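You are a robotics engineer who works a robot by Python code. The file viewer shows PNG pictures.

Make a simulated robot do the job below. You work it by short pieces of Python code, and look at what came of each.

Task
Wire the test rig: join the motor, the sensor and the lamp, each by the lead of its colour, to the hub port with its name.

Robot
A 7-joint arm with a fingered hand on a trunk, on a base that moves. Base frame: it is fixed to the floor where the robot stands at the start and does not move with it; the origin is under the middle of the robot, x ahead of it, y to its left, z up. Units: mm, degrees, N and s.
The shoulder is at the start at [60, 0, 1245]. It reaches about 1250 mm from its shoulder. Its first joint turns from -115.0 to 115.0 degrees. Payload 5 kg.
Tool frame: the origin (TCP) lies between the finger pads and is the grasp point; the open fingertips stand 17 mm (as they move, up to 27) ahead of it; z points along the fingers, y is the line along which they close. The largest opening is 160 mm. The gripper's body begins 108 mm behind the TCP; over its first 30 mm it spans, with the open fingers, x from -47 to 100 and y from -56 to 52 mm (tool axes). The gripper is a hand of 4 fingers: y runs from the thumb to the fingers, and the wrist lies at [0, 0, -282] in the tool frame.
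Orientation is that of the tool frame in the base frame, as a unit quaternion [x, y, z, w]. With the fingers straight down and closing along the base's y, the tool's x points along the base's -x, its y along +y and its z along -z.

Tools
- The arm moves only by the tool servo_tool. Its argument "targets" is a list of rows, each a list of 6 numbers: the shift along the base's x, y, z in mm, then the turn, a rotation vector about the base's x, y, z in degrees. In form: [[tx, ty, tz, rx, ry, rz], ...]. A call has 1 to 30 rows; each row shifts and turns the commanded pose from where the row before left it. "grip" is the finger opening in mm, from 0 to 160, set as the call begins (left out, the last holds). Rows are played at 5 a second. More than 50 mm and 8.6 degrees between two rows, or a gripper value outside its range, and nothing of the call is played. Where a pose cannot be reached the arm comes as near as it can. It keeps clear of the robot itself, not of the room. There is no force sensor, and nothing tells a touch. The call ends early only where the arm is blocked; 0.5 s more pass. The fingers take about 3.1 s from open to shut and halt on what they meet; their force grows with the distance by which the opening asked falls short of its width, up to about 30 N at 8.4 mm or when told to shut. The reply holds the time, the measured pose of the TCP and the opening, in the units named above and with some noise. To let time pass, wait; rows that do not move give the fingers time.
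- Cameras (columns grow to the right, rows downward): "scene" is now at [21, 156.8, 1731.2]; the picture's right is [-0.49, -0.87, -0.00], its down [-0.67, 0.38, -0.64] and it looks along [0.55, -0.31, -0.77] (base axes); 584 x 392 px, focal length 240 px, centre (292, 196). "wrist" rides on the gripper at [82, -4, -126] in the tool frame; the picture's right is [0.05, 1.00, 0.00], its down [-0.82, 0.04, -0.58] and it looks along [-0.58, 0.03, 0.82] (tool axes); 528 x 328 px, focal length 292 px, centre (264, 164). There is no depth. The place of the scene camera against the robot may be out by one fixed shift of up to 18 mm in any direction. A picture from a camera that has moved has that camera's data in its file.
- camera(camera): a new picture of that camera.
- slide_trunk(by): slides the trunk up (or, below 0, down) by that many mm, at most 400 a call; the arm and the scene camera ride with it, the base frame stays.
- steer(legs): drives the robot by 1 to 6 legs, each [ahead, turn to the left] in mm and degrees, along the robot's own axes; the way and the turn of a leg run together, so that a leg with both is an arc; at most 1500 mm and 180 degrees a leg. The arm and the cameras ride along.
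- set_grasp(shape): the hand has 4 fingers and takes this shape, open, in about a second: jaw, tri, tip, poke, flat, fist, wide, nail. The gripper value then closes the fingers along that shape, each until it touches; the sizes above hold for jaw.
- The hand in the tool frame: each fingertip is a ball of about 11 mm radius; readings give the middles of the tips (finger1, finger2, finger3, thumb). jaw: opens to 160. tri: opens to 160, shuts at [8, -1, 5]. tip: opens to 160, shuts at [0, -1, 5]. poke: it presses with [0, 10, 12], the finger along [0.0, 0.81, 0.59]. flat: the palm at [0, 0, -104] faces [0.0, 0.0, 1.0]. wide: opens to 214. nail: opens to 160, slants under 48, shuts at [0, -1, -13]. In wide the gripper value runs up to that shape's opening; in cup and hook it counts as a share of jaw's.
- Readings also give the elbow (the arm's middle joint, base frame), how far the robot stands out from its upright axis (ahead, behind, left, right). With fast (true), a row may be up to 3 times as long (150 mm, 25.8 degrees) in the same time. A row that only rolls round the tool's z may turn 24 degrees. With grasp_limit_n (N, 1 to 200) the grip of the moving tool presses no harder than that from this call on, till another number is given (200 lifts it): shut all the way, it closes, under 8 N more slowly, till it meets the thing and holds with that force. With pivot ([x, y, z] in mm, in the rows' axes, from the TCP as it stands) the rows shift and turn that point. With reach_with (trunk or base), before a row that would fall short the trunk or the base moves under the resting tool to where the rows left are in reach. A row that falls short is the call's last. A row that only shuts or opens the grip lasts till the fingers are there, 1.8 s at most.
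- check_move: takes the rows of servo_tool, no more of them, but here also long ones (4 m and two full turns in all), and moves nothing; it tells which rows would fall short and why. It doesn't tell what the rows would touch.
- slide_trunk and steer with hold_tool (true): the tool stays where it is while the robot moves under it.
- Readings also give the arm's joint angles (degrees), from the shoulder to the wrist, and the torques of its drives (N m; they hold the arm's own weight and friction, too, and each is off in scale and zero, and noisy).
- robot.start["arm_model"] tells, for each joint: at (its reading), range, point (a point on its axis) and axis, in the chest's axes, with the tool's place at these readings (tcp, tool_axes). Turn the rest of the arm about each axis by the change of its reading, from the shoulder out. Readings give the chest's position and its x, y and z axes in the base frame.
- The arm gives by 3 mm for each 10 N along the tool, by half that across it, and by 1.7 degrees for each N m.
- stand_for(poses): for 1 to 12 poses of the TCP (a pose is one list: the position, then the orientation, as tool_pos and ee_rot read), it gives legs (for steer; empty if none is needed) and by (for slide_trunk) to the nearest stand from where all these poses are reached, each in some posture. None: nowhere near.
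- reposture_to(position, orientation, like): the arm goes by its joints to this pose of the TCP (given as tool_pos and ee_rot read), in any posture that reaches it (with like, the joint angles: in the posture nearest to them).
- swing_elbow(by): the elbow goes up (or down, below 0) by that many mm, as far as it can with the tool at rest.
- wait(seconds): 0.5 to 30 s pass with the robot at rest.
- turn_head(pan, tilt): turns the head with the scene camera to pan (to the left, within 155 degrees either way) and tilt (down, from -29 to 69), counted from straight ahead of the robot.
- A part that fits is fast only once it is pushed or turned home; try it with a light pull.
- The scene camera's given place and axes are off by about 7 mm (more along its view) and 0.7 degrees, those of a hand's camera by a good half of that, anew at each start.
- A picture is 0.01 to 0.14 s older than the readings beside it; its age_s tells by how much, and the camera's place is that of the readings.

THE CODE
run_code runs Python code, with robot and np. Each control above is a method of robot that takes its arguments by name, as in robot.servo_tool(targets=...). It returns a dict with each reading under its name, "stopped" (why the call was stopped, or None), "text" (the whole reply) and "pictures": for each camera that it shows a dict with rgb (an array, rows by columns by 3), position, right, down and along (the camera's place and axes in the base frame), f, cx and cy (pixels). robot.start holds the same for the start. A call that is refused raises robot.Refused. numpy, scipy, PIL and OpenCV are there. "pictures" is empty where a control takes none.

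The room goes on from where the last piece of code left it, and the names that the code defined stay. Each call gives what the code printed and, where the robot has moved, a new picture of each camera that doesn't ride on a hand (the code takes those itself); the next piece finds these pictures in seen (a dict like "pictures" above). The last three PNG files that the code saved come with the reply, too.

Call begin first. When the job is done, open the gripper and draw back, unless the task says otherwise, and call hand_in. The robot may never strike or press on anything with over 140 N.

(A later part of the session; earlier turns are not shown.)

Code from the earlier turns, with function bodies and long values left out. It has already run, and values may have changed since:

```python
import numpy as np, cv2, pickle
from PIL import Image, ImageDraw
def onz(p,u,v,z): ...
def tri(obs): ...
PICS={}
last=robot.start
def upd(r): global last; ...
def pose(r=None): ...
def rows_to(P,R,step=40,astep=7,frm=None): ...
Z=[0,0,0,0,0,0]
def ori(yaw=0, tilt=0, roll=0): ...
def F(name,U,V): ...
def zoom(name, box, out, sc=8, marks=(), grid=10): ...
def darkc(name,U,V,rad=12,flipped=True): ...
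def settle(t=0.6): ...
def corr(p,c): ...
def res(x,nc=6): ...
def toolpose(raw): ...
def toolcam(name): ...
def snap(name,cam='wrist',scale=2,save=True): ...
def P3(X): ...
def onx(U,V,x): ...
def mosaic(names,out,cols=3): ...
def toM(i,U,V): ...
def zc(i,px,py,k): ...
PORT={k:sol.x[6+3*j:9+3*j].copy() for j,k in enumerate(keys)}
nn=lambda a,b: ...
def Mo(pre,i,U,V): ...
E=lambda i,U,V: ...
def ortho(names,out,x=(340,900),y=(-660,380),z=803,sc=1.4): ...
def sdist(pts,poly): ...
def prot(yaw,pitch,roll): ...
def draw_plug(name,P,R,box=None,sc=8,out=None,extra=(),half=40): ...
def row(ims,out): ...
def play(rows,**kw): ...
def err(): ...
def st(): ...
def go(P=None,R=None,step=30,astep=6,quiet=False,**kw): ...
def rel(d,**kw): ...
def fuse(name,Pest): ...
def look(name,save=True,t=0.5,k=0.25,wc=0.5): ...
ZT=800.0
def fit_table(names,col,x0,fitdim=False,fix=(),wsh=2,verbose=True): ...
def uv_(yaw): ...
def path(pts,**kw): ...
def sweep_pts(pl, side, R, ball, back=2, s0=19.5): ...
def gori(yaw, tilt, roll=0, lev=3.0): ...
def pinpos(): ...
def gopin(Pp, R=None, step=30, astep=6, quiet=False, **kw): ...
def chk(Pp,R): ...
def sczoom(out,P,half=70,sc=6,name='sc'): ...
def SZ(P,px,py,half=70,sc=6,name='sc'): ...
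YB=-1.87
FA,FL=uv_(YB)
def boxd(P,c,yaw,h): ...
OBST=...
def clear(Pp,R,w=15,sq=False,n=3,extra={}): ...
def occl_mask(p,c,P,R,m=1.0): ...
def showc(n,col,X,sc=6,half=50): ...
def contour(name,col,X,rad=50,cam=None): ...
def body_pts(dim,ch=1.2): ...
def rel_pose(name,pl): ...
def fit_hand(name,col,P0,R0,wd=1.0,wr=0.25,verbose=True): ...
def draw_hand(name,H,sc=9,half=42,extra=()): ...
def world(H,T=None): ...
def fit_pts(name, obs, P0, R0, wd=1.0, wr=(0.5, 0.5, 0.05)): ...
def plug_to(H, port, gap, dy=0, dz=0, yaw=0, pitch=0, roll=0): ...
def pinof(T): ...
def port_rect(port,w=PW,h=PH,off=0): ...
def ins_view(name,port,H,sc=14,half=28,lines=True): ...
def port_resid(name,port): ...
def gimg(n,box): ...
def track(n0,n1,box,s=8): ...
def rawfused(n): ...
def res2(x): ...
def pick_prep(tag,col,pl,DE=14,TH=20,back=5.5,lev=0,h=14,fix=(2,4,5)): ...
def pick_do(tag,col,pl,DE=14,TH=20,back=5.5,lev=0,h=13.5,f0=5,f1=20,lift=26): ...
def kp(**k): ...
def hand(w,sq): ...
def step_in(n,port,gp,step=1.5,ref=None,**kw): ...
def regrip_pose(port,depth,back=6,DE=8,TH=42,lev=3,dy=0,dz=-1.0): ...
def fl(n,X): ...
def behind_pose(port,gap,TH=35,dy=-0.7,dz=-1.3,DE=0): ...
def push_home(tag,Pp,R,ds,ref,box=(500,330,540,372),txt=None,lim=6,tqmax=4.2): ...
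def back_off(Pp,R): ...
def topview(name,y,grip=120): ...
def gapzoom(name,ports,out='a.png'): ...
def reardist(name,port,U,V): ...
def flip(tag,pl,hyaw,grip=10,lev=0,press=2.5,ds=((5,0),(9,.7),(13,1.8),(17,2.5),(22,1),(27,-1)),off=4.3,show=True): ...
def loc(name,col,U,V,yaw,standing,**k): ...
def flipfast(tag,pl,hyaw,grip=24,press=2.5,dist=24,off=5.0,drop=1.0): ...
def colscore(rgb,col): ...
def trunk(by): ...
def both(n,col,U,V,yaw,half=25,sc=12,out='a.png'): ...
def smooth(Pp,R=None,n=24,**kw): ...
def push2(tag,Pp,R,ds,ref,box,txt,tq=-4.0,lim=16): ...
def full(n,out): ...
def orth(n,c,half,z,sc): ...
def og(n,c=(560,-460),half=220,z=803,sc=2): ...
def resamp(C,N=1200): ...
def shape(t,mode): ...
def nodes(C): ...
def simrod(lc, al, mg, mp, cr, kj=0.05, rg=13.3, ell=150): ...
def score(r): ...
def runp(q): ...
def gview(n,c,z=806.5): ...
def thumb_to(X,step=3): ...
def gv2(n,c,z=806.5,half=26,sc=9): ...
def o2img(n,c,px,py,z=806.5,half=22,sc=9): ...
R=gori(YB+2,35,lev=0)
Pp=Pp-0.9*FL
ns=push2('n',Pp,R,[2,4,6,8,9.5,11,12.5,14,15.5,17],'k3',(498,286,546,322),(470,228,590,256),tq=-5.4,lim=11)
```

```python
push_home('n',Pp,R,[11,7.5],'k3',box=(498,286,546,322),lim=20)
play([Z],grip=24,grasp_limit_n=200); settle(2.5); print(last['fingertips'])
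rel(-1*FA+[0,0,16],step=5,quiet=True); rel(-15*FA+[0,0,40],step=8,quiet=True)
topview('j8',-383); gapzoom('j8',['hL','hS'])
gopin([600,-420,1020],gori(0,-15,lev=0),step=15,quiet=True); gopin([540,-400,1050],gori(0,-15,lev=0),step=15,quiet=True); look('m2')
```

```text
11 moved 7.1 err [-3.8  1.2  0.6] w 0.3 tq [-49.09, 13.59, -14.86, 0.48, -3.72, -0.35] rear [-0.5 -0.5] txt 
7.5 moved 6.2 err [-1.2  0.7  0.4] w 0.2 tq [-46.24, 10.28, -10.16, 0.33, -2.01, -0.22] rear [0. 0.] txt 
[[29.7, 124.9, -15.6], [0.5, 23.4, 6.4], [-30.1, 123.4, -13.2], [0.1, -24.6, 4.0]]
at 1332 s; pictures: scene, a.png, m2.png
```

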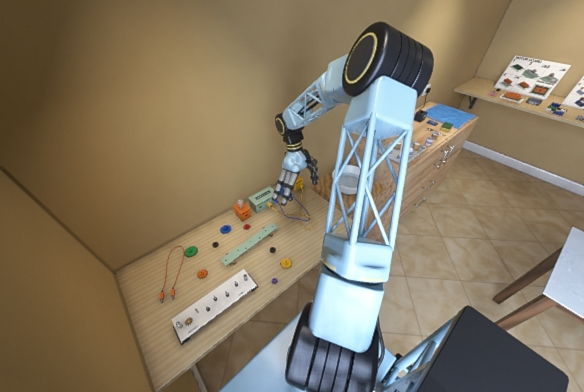

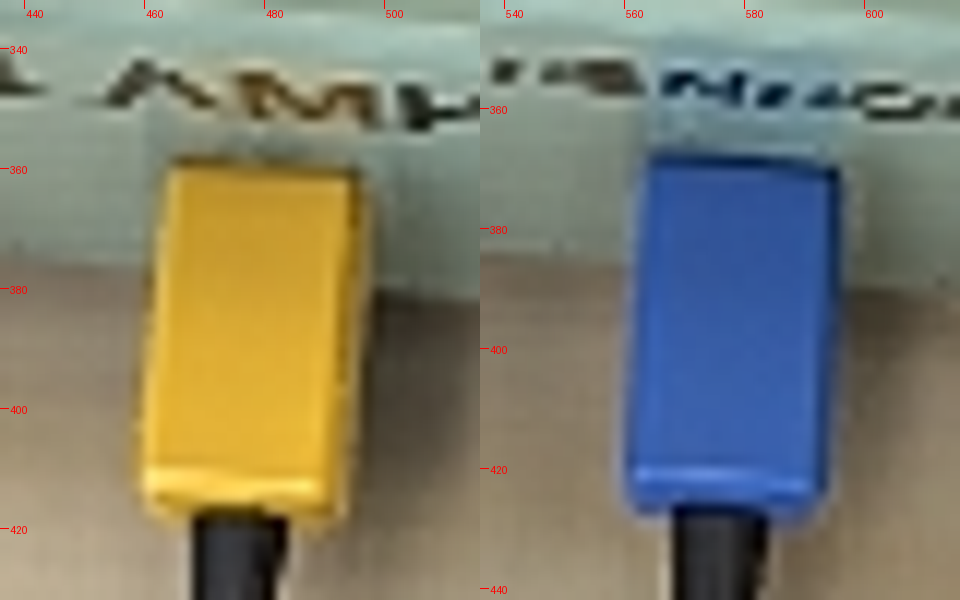

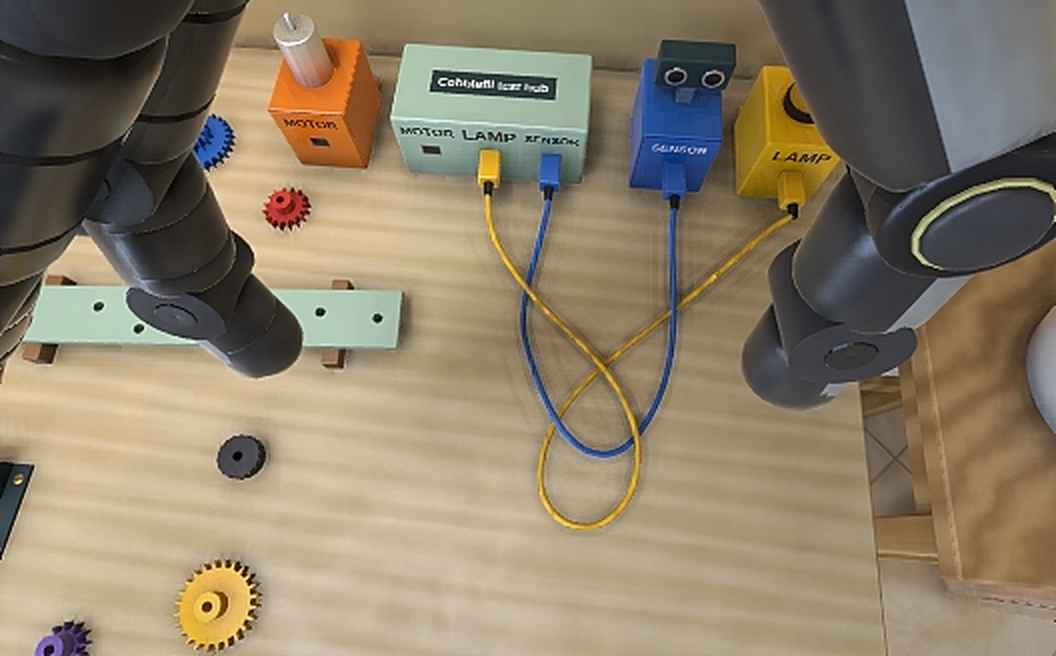

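```python
OBST['pL']=(PORT['hL']-13*FA-[0,0,1.5],-1.87,[13,7.3,6])
gopin([600,-100,1050],gori(0,-15,lev=0),step=25,quiet=True)
print(clear([690,150,1020],gori(0,-15,lev=0),120,0))
gopin([690,150,1020],gori(0,-15,lev=0),step=20,quiet=True); look('o0')
def og2(n,c,half,z=803,sc=2):
    im=Image.fromarray(orth(n,c,half,z,sc)); d=ImageDraw.Draw(im)
    for x in range(int((c[0]-half)//50*50),int(c[0]+half),50):
        y_=(c[0]+half-x)*sc; d.line([(0,y_),(8,y_)],fill='red'); d.text((10,y_-5),str(x),fill='red')
    for y in range(int((c[1]-half)//50*50),int(c[1]+half),50):
        x_=(c[1]+half-y)*sc; d.line([(x_,0),(x_,8)],fill='red'); d.text((x_-10,10),str(y),fill='red')
    return im
og2('o0',(720,170),200).save('a.png')
```

```text
[(66.1, 'f3_0', 'lwall'), (68.0, 'f1_0', 'lwall'), (73.7, 'wrist', 'wall')]
at 1340 s; pictures: scene, o0.png, a.png
```

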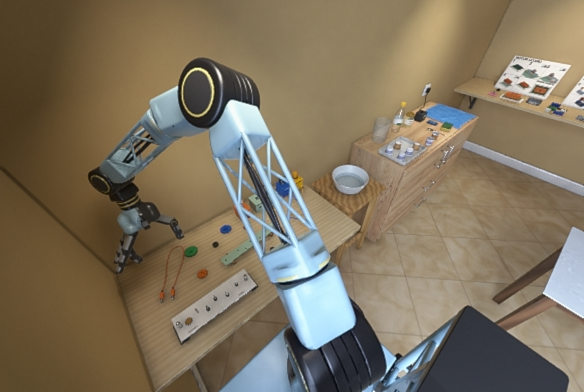

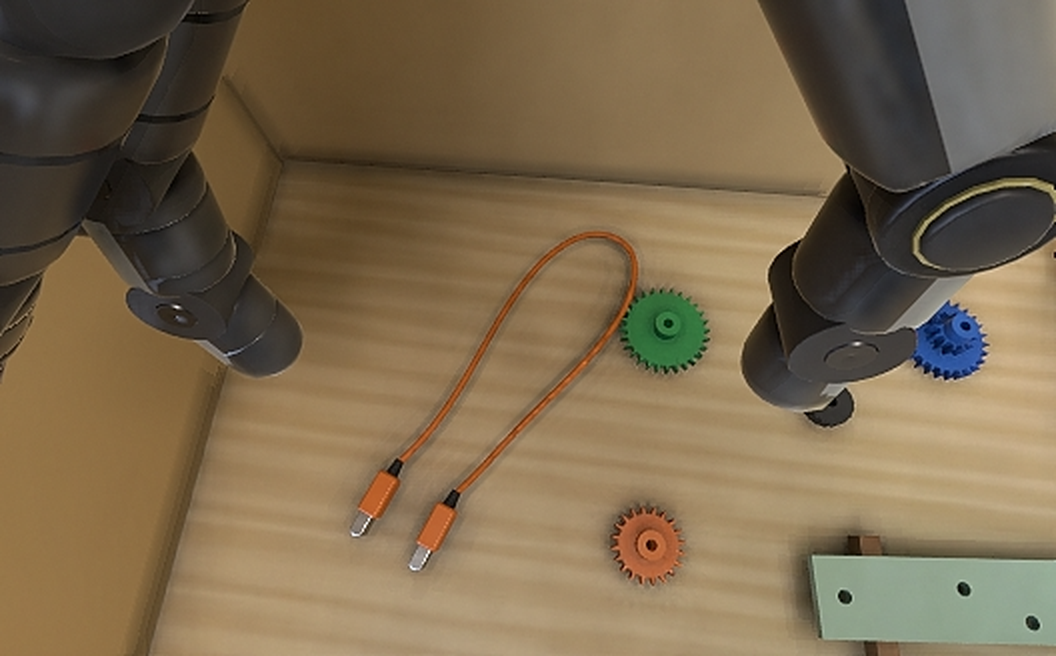

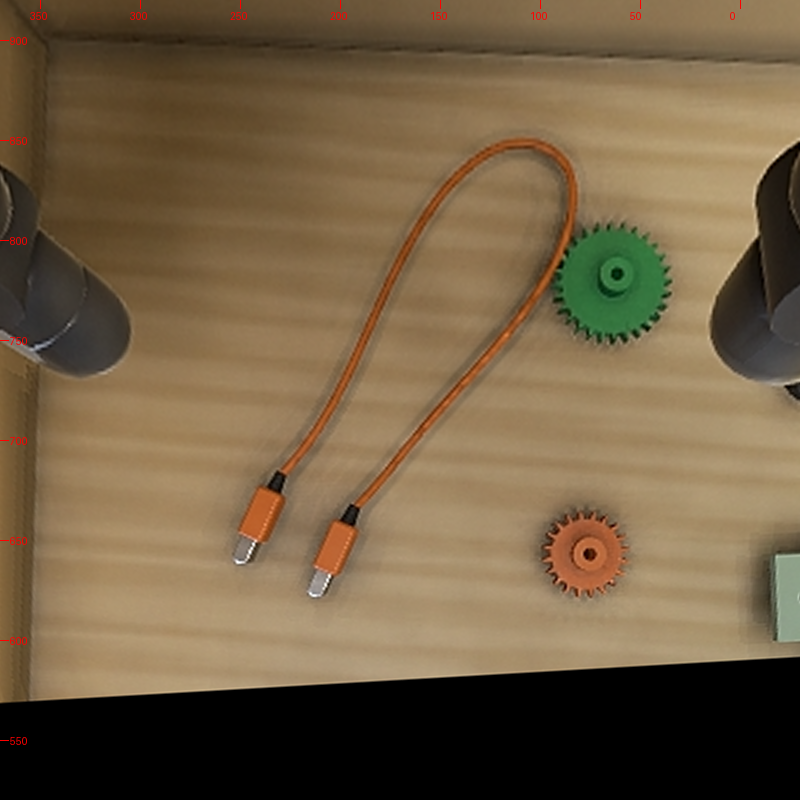

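```python
po1=loc('o0','o',380,493,154,True); po2=loc('o0','o',439,525,154,True)
OBST['o1']=(po1[:3],po1[3],[13,5.9,7.3])
GREEN0=onz(*F('o0',668,323),817); ORANGE0=onz(*F('o0',651,545),817); print(GREEN0,ORANGE0)
a,l=uv_(po2[3])
for DE in (-180,-360):
  for h in (13,15):
    Rg=gori(po2[3]+DE,0,lev=0); Pq=np.array([*po2[:2],ZT+h])-3*a
    print(DE,h,clear(Pq,Rg,17,0,3),clear(Pq,Rg,11,1,3))
Rg=gori(po2[3]-180,0,lev=0); chk(Pq,Rg)
```

```text
o [662.9 237.4 807.3 155.6   0.   90. ] dim [25.8 14.6 11.8] rms 0.32 shifts [0. 0.]
o [646.6 201.  807.3 156.    0.   90. ] dim [25.8 14.6 11.8] rms 0.29 shifts [0. 0.]
[777.841  64.78  817.   ] [642.853  78.03  817.   ]
-180 13 [(-1.4, 'f2d', 'o1'), (4.2, 'f2', 'o1'), (13.2, 'f2d', 'table')] [(-1.4, 'f2d', 'o1'), (3.2, 'f1_0', 'table'), (3.2, 'f3_0', 'table')]
-180 15 [(0.6, 'f2d', 'o1'), (4.2, 'f2', 'o1'), (15.2, 'f2d', 'table')] [(0.6, 'f2d', 'o1'), (5.2, 'f1_0', 'table'), (5.2, 'f3_0', 'table')]
-360 13 [(1.3, 'th', 'o1'), (3.1, 'thi', 'o1'), (4.2, 'f1_0', 'orangegear')] [(-8.1, 'f1_0', 'orangegear'), (3.2, 'f1_0', 'table'), (3.2, 'f3_0', 'table')]
-360 15 [(1.4, 'th', 'o1'), (5.1, 'thi', 'o1'), (6.2, 'f1_0', 'orangegear')] [(-8.1, 'f1_0', 'orangegear'), (4.4, 'th', 'o1'), (5.2, 'f1_0', 'table')]
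every row is in reach
fingertips at the last pose, as now bent (base frame): [[672.0, 326.0, 836.0], [677.0, 264.0, 814.0], [726.0, 300.0, 834.0], [619.0, 134.0, 818.0]]
at 1340 s; pictures: scene
```

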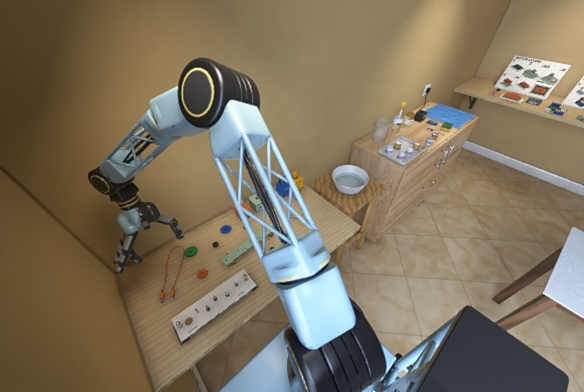

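```python
Rg=gori(po2[3]-180,0,lev=2); Pq=np.array([*po2[:2],ZT+15])-3*a
gopin([650,170,930],gori(-15,0,lev=0),step=15,quiet=True,grip=18); gopin(Pq+[0,0,45],Rg,step=12,quiet=True); settle(1.5)
gopin(Pq+[0,0,16],Rg,step=8,quiet=True); look('o1a',t=1); print(last['width'],last['fingertips'])
po2=fit_table(['o1a'],'o',po2,fix=(2,4,5),wsh=30)
draw_plug('o1a',po2[:3],prot(po2[3],0,90),sc=5,half=70,out='a.png')
```

```text
18.6 [[29.7, 124.9, -15.6], [0.4, 19.4, 6.1], [-30.0, 121.3, -13.3], [-0.8, -21.1, 3.7]]
o [644.7 202.6 807.3 151.9  -0.   90. ] dim [25.8 14.6 11.8] rms 0.67 shifts [ 0. -0.]
at 1347 s; pictures: scene, o1a.png, a.png
```

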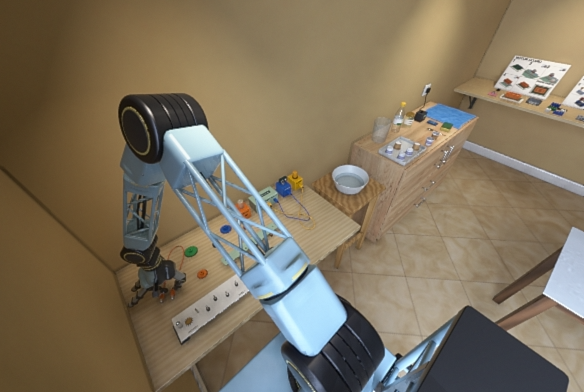

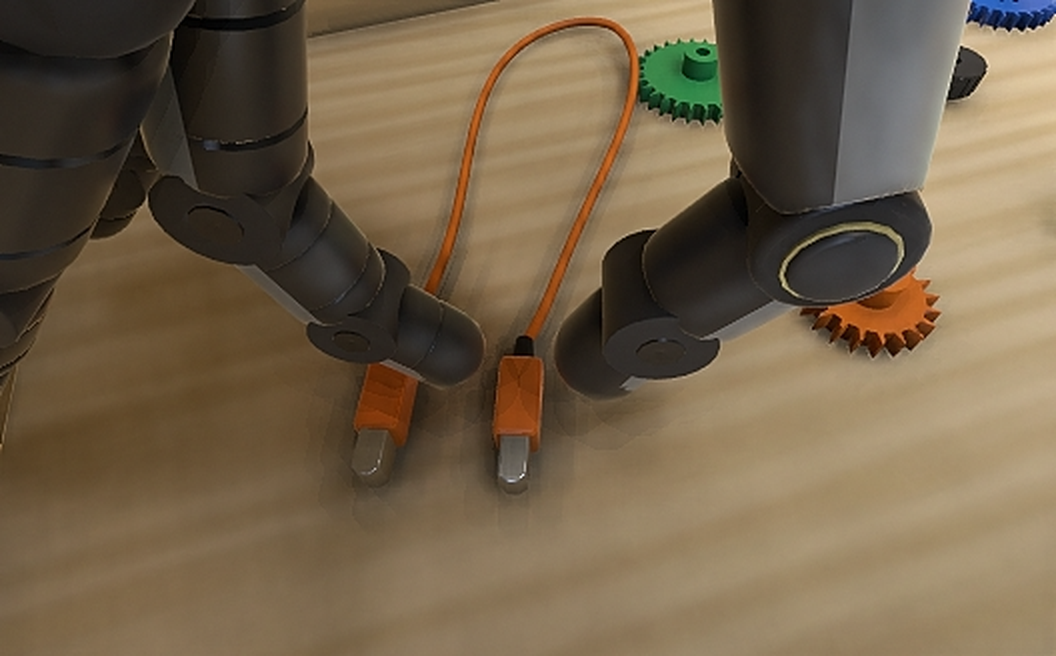

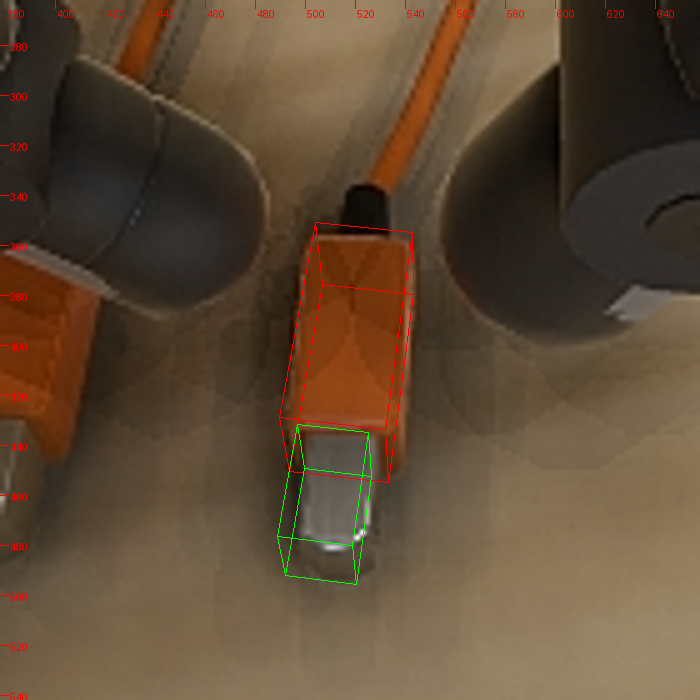

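```python
po2=np.array([644.2,202.2,807.3,155,0,90]); a,l=uv_(155)
Rg=gori(-25,0,lev=2); Pq=np.array([*po2[:2],ZT+14.5])-3*a
gopin(Pq+[0,0,7],Rg,step=5,quiet=True); gopin(Pq,Rg,step=2.5,quiet=True); print(look('o1b',False,k=0,wc=0).round(1))
play([Z],grip=0,grasp_limit_n=10); look('o1c',False,k=0,wc=0); print(last['width'])
rel([0,0,25],step=6,quiet=True); play([Z],grip=0,grasp_limit_n=12); look('o1d',t=1); print(last['width'])
row([zoom(n,(340,280,620,480),None,4) for n in('o1b','o1c','o1d')],'a.png')
```

```text
[-1.1  0.4  2.  -0.1  0.   0.3]
10.5
9.9
at 1354 s; pictures: scene, o1d.png, a.png
```

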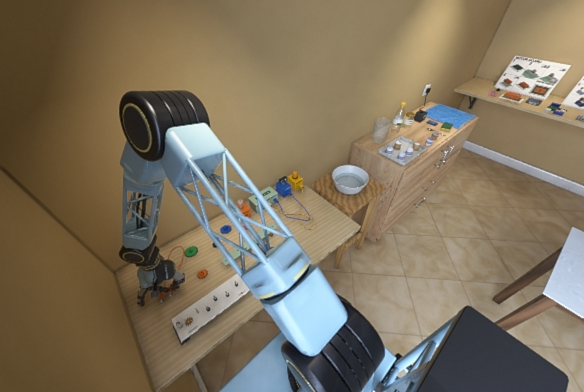

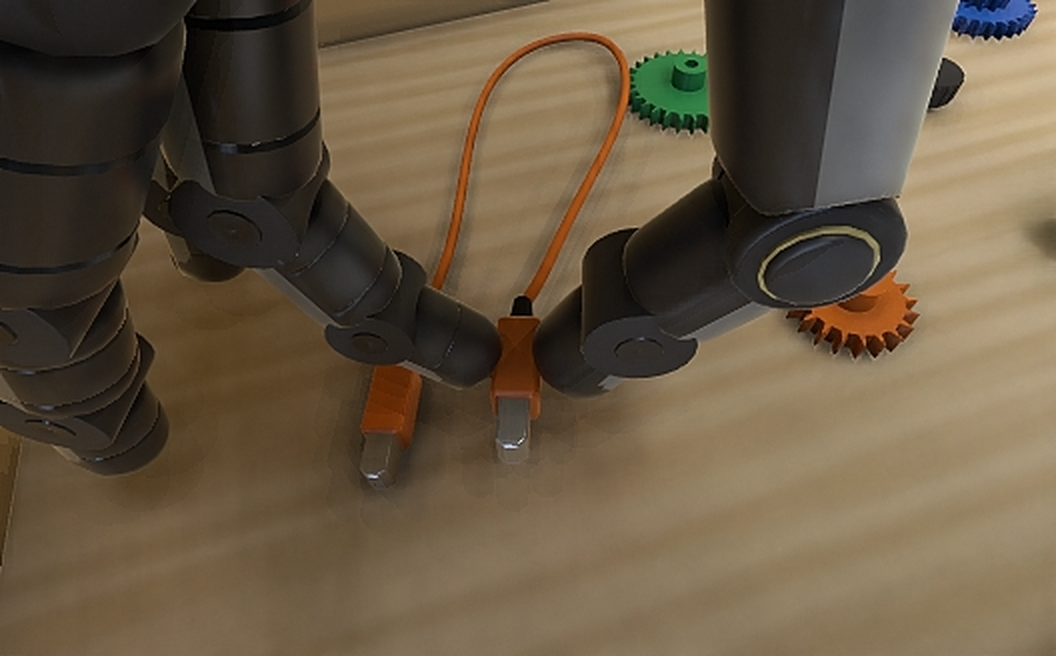

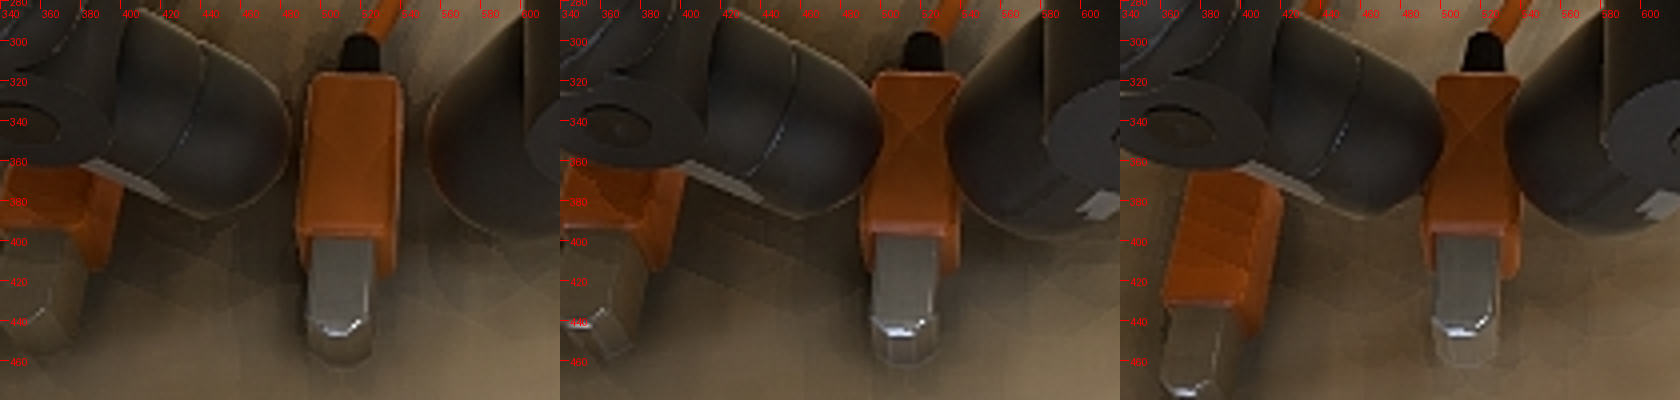

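```python
print(last['elbow'])
gopin([640,208,900],None,step=8,quiet=True); look('o2',False)
gopin([650,208,980],gori(-25,-8,lev=0),step=8,quiet=True); look('o3',False)
gopin([665,205,1080],gori(-25,-10,lev=0),step=10,quiet=True); look('o4',False); print(last['elbow'],last['width'])
mosaic(['o2','o3','o4'],'a.png',3)
```

```text
[475.3, 18.4, 1522.4]
[396.5, -52.3, 1610.2] 9.9
at 1363 s; pictures: scene, a.png
```

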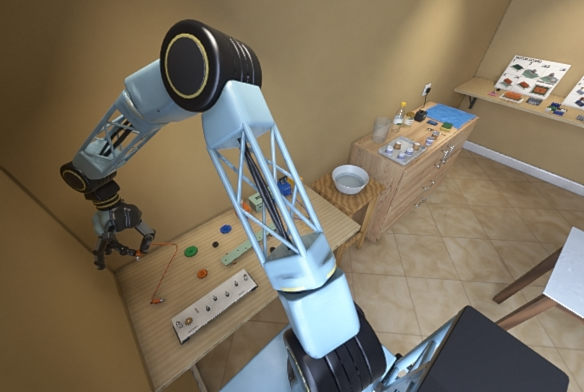

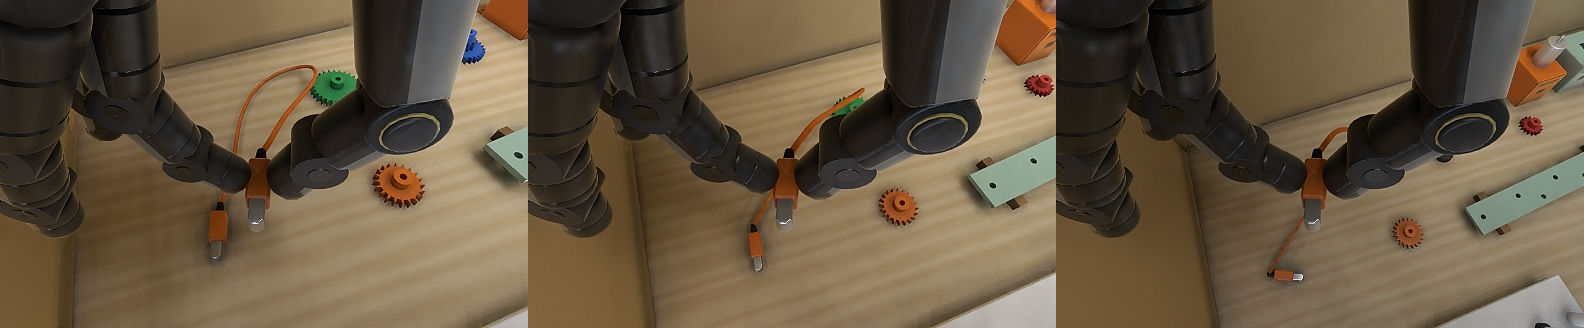

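```python
gopin([640,215,1130],gori(-25,-10,lev=0),step=10,quiet=True)
trunk(90); look('o5',False)
trunk(50); look('o6',False)
trunk(40); look('o7',False,t=1.5); print(pinpos())
row([zoom(n,(380,400,660,656),None,4) for n in('o5','o6','o7')],'a.png')
```

```text
trunk [-690.0, 300.0] [ 0.2  0.1  0.1 -0.   0.4 -0.2]
trunk [-740.0, 250.0] [ 0.2 -0.6 -0.   0.1  0.2 -0.1]
trunk [-780.0, 210.0] [ 0.5  0.6  1.1  0.1  0.2 -0.1]
[ 640.046  215.211 1310.447]
at 1371 s; pictures: scene, a.png
```

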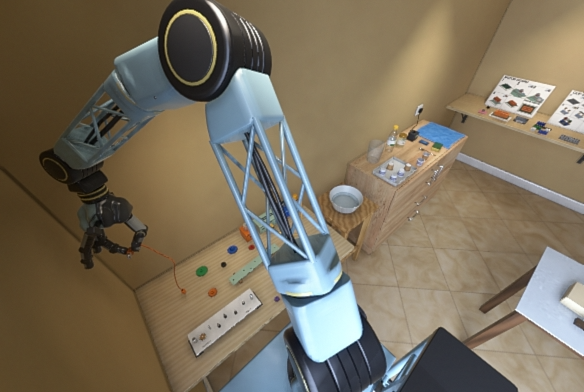

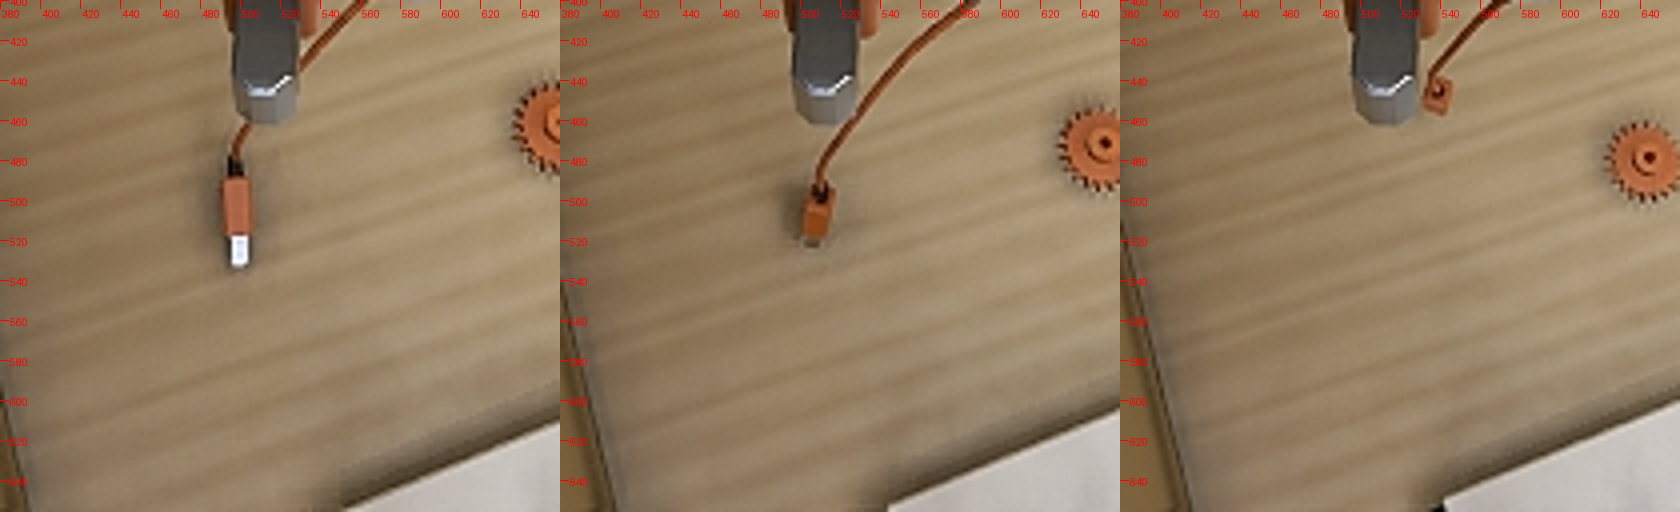

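```python
print(onz(*F('o7',538,446),866)-pinpos())
trunk(120)
smooth([560,-170,1430],gori(-90,-10,lev=0),n=30); print(last['elbow'])
smooth([475,-560,1400],gori(-165,-10,lev=0),n=30); print(last['elbow']); settle(3)
look('o8',t=1); look('o9',False,t=.7)
row([zoom(n,(480,400,600,520),None,12) for n in('o8','o9')],'a.png')
```

```text
[  68.96   -40.043 -444.447]
trunk [-900.0, 90.0] [ 1.2 -1.   0.   0.1  0.1 -0.1]
STOPPED stopped in row 10: the arm was blocked; the commanded pose is now the measured one
clock: 1377.7
tool_pos: [633.1, 186.0, 1435.2]
ee_rot: [0.258, 0.962, 0.019, -0.089]
width: 9.8
shape: tip
fingertips: [[30.4, 94.7, 3.5], [0.0, 15.6, 5.8], [-29.6, 93.7, 4.3], [0.0, -15.5, 4.0]]
joint angles: [17.5, 32.6, 43.1, 103.6, -16.0, 59.6, -28.9]
joint torques: [0.65, -33.21, 10.87, -12.88, 0.53, 0.29, -0.49]
elbow: [352.2, -59.7, 1949.2]
joints allow a turn about the tool's z of: [270.0, -180.0]
trunk travel left (down, up): [-898.0, 92.0]
robot x, y, heading: [-3.9, -1.8, 0.0]
stands out: [746.0, 310.0, 350.0, 350.0]
chest position: [-0.7, -0.4, 1545.5]
chest axes: [[1.0, -0.0006, 0.0011], [0.0006, 1.0, -0.0002], [-0.0011, 0.0002, 1.0]]
head pan, tilt: [-42.0, 44.0]
stopped in row 10: the arm was blocked; the commanded pose is now the measured one
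t 1377.7 cmd [ 633.1  186.  1435.2] err [0. 0. 0. 0. 0. 0.] w 9.8 J [17.5, 32.6, 43.1, 103.6, -16.0, 59.6, -28.9]
[352.2, -59.7, 1949.2]
Traceback (most recent call last):
  File "code198", line 4, in <module>
    smooth([475,-560,1400],gori(-165,-10,lev=0),n=30); print(last['elbow']); settle(3)
    ~~~~~~^^^^^^^^^^^^^^^^^^^^^^^^^^^^^^^^^^^^^^^^^^^
  File "code136", line 7, in smooth
    r=play(rows,**kw); st(); return r
  File "code20", line 6, in play
    r=upd(robot.servo_tool(targets=rows[i:i+30],**kw))
          ~~~~~~~~~~~~~~~~^^^^^^^^^^^^^^^^^^^^^^^^^^^
Refused: row 14 steps farther than a row can; nothing moved
at 1378 s; pictures: scene
```

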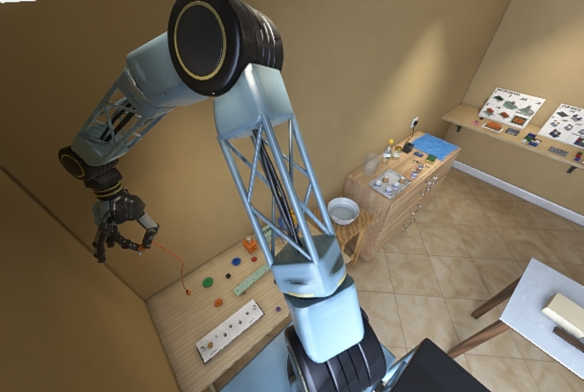

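```python
print({k:robot.start[k] for k in ('robot x, y, heading','elbow','chest position') if k in robot.start})
ims=[]
for pan,tilt in ((-20,0),(35,10),(-25,-25),(20,30)):
    r=robot.turn_head(pan=pan,tilt=tilt); p=robot.camera(camera='scene')['pictures']['scene']; PICS['h%d_%d'%(pan,tilt)]=p; ims.append(Image.fromarray(p['rgb']).resize((876,588),Image.LANCZOS)); print(pan,tilt,p['position'].round(0) if hasattr(p['position'],'round') else p['position'],r['stopped'])
M=Image.new('RGB',(1752,1176))
for i,im in enumerate(ims): M.paste(im,(876*(i%2),588*(i//2)))
M.save('a.png'); print(r['joint torques'],r['robot x, y, heading'])
```

```text
{'robot x, y, heading': [-3.8, -1.9, 0.0], 'elbow': [53.6, -253.6, 1676.1], 'chest position': [-1.2, -0.8, 1245.0]}
-20 0 [  49.  164. 2128.] None
35 10 [  38.  272. 2108.] None
-25 -25 [  26.  164. 2175.] None
20 30 [  47.  242. 2067.] None
[-1.35, -34.26, 11.28, -12.84, 0.56, 0.24, -0.38] [-3.8, -1.8, 0.0]
at 1385 s; pictures: scene, a.png
```

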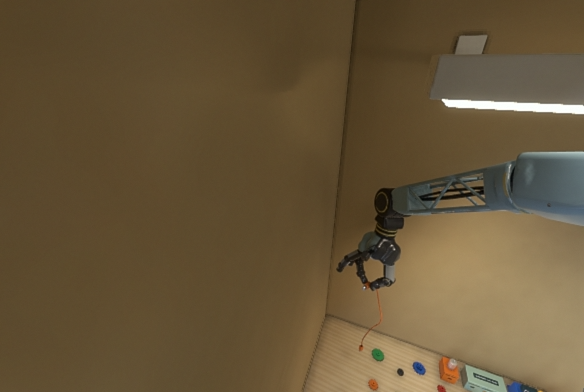

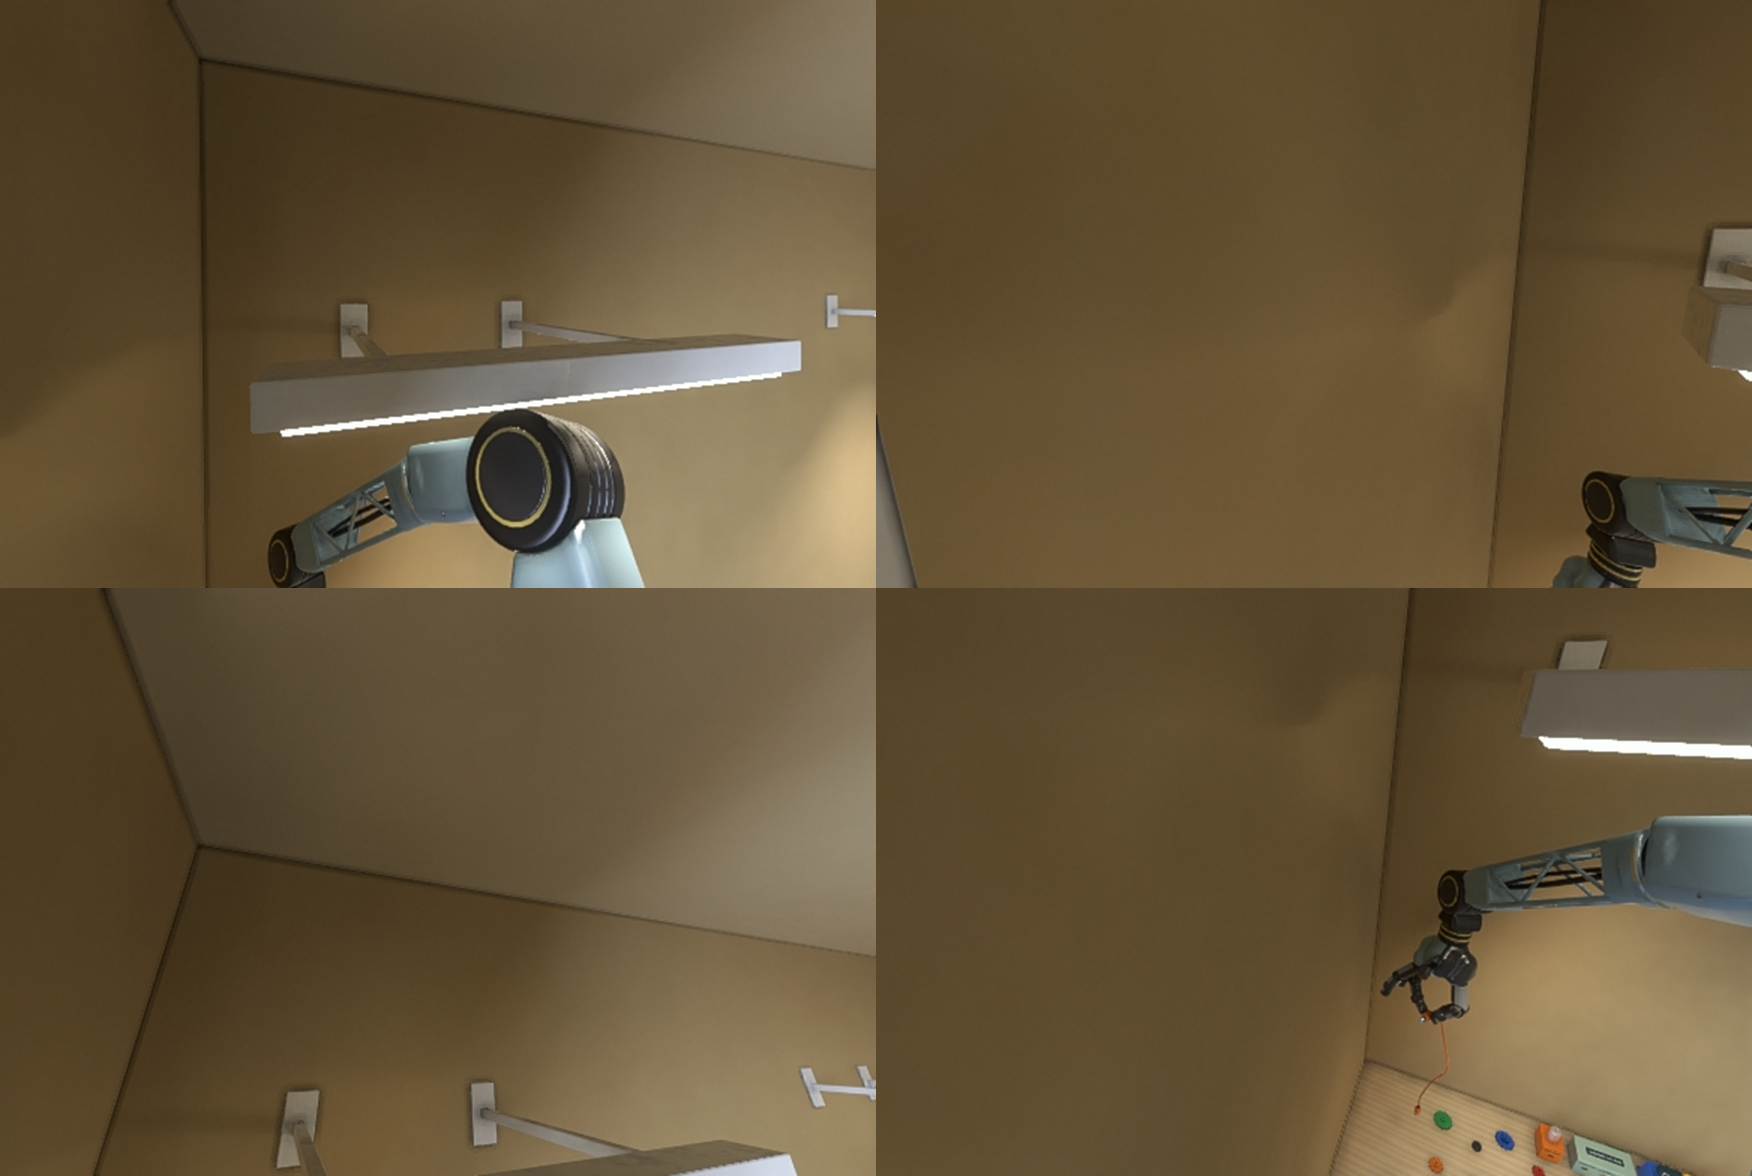

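```python
def sp(n,x,y): return (PICS[n],x/1.5,y/1.5)
print('front-left-bottom',tri([sp('h-20_0',251,432),sp('h35_10',833,366),sp('h20_30',1522-876,735-588)]))
print('front-left-top',tri([sp('h-20_0',251,382),sp('h35_10',843,303),sp('h20_30',1535-876,672-588)]))
print('front-right-top',tri([sp('h-20_0',800,341),sp('h-25_-25',790,1155-588)]))
trunk(-60)
r=upd(robot.slide_trunk(by=-140,hold_tool=True)); print(r['stopped'],r['elbow'],r['trunk travel left (down, up)'],r['joint angles'],err().round(1))
print('front-right-bottom at that z',onz(*sp('h-20_0',800,371),2012))
r=robot.turn_head(pan=-20,tilt=0); Image.fromarray(robot.camera(camera='scene')['pictures']['scene']['rgb']).resize((1168,784),Image.LANCZOS).save('a.png')
r=robot.turn_head(pan=-42,tilt=44)
```

```text
front-left-bottom (array([ 325.523,  199.934, 2032.629]), [0.4, 1.2, 0.9])
front-left-top (array([ 327.767,  200.746, 2067.657]), [1.1, 2.2, 2.2])
front-right-top (array([ 304.397, -391.952, 2070.881]), [1.1, 1.3])
trunk [-838.0, 152.0] [ 1.6  2.7 -2.3  0.   0.1  0. ]
None [294.9, -51.0, 1783.7] [-698.0, 292.0] [20.5, 25.0, 47.1, 95.3, -10.2, 74.0, -32.2] [ 1.3  2.7 -1.9  0.1 -0.2  0.3]
front-right-bottom at that z [ 370.423 -532.011 2012.   ]
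at 1392 s; pictures: scene, a.png
```

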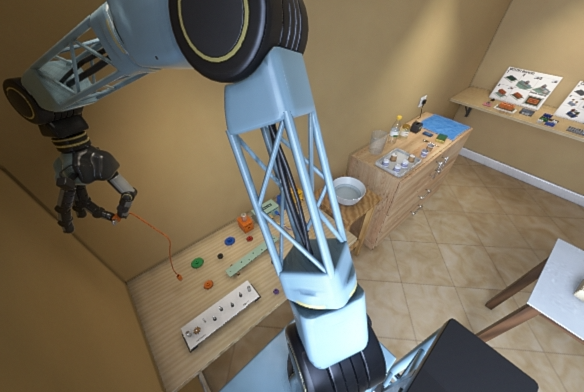

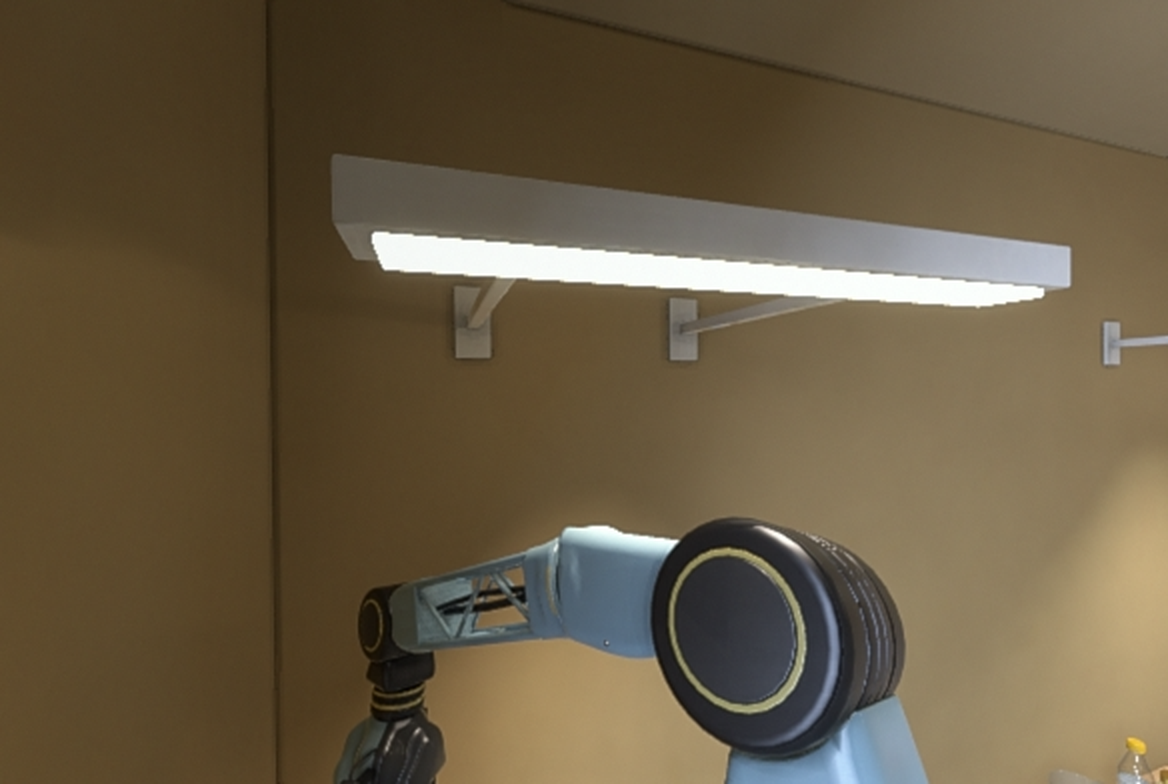

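```python
look('o8',False); print(pinpos(),last['width'])
gopin([630,180,1415],gori(-30,-10,lev=0),step=8,quiet=True)
r=smooth([560,-170,1415],gori(-90,-10,lev=0),n=30); print(last['elbow']); assert not r['stopped']
r=smooth([490,-560,1390],gori(-165,-10,lev=0),n=30); print(last['elbow']); assert not r['stopped']; settle(3)
look('o8',t=1); look('o9',False,t=.7)
row([zoom(n,(480,400,600,520),None,12) for n in('o8','o9')],'a.png')
```

```text
[ 632.776  187.155 1369.537] 9.8
t 1400.5 cmd [ 559.8 -170.9 1420.1] err [ 1.7  1.5  0.3  0.1 -0.2  0.1] w 9.8 J [50.5, 7.9, 29.6, 105.5, 5.8, 71.1, -23.2]
[144.3, -66.6, 1831.6]
t 1406.6 cmd [ 489.1 -560.  1395.1] err [ 2.9  0.4 -0.5 -0.   0.4  0.2] w 9.8 J [61.4, 23.9, 7.4, 85.5, 6.5, 67.6, 17.7]
[178.4, -208.7, 1782.9]
at 1411 s; pictures: scene, o8.png, a.png
```

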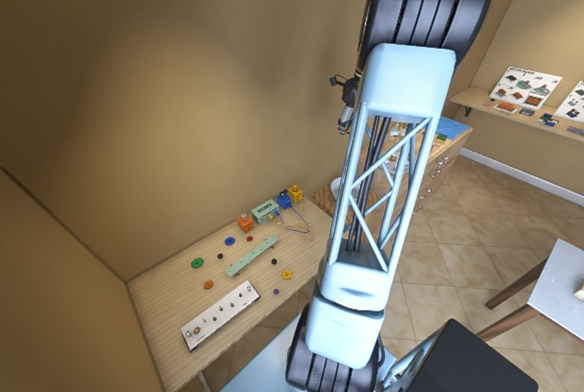

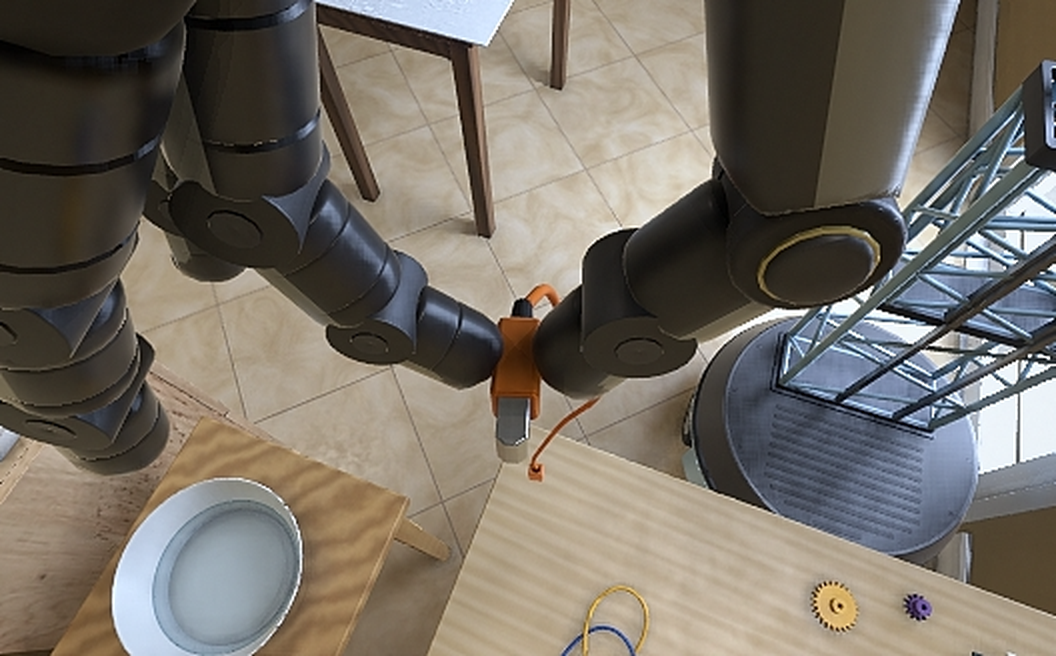

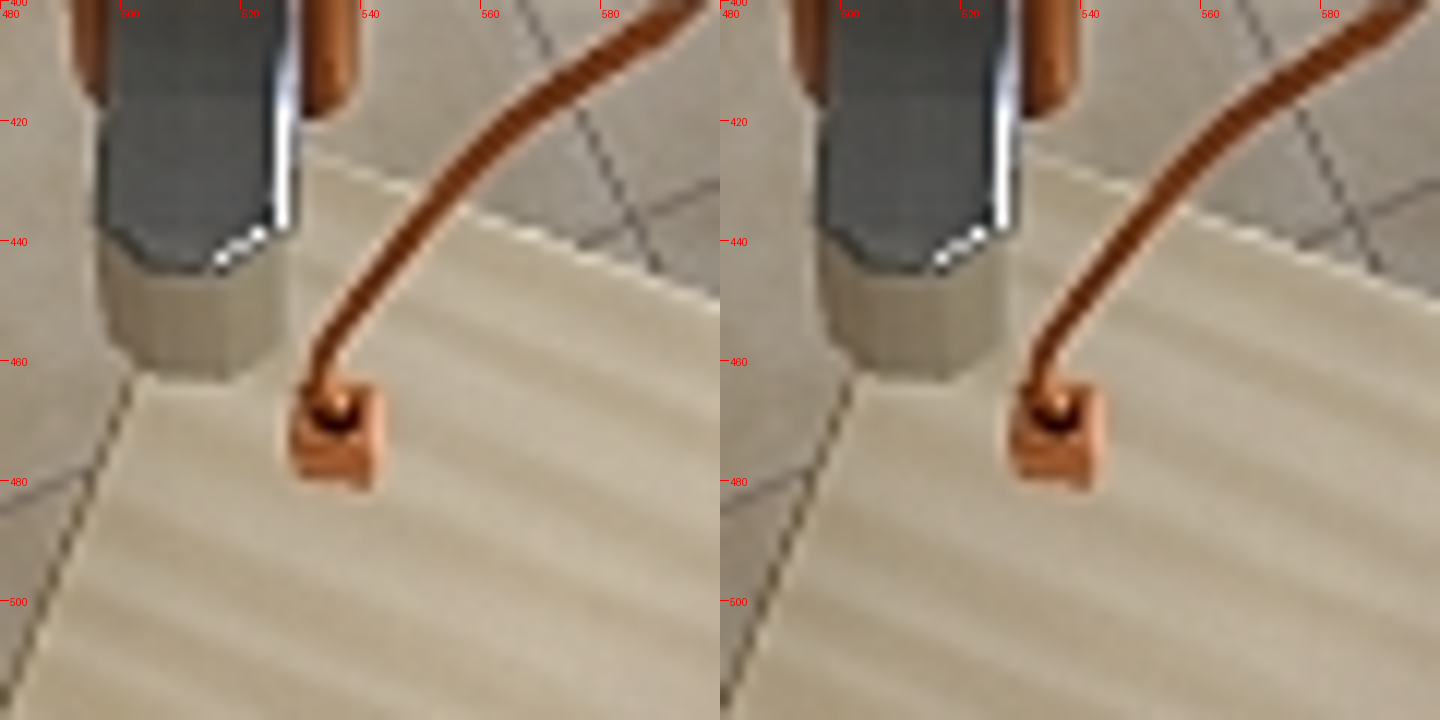

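```python
acc=np.mean([robot.camera(camera='wrist')['pictures']['wrist']['rgb'].astype(float) for i in range(5)],0)
look('o9',False,t=.5); p=PICS['o9']; PICS['oa']=dict(p,rgb=acc.astype(np.uint8))
zr=pinpos()[2]-444; Xr=onz(*F('oa',536,469.5),zr); print(Xr,Xr-pinpos(),p['position'],np.degrees(np.arctan2(np.linalg.norm((Xr-p['position'])[:2]),p['position'][2]-zr)))
def hang_overlay(n,Xr,wy,half=14,sc=30):
    U,V=fl(n,Xr); box=(int(U-half)//2*2,int(V-half)//2*2,int(U+half)//2*2,int(V+half+4)//2*2); im=zoom(n,box,None,sc,grid=5); d=ImageDraw.Draw(im)
    w,t=uv_(wy)
    def q(X): u,v=fl(n,X); return ((u-box[0])*sc/2,(v-box[1])*sc/2)
    for dz,col in((0,'lime'),(-25.8,'blue')):
        c=[Xr+a_*7.3*w+b_*5.9*t+[0,0,dz] for a_,b_ in((1,1),(1,-1),(-1,-1),(-1,1),(1,1))]; d.line([q(X) for X in c],fill=col)
    return im
row([hang_overlay('oa',Xr,wy) for wy in (10,100)]+[hang_overlay('o7',onz(*F('o7',538.5,446),866),wy) for wy in (-40,50)],'a.png')
```

```text
[ 431.451 -571.17   945.183] [ -60.112  -11.09  -444.   ] [ 551.895 -536.316 1531.891] 12.063310322024709
at 1412 s; pictures: scene, a.png
```

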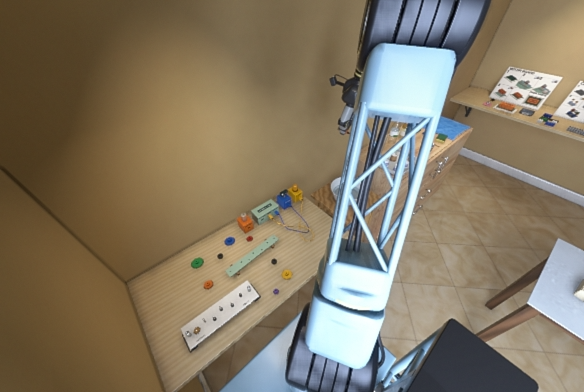

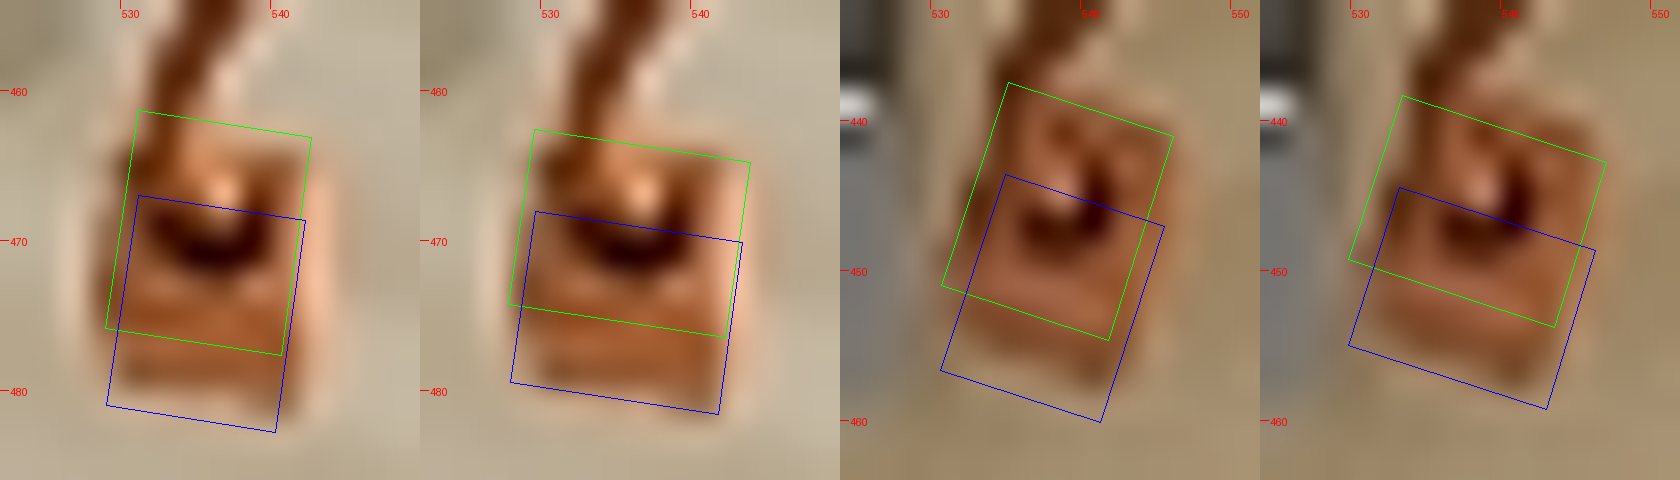

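```python
trunk(-70)
r=smooth([443,-648,1312],gori(-255,-10,lev=0),n=26); assert not r['stopped']; settle(2.5); look('ob',False,t=.5)
full('ob','b.png'); zoom('ob',(480,410,600,530),'a.png',10); print(pinpos())
```

```text
trunk [-628.0, 362.0] [-0.4 -0.6 -0.8  0.1  0.2  0.2]
t 1418.5 cmd [ 443.  -647.1 1317.1] err [ 0.7  1.3  0.3 -0.2 -0.1  0.3] w 9.8 J [48.6, 26.1, -13.8, 83.5, 4.0, 61.3, 102.7]
[ 442.97  -647.856 1312.053]
at 1422 s; pictures: scene, b.png, a.png
```

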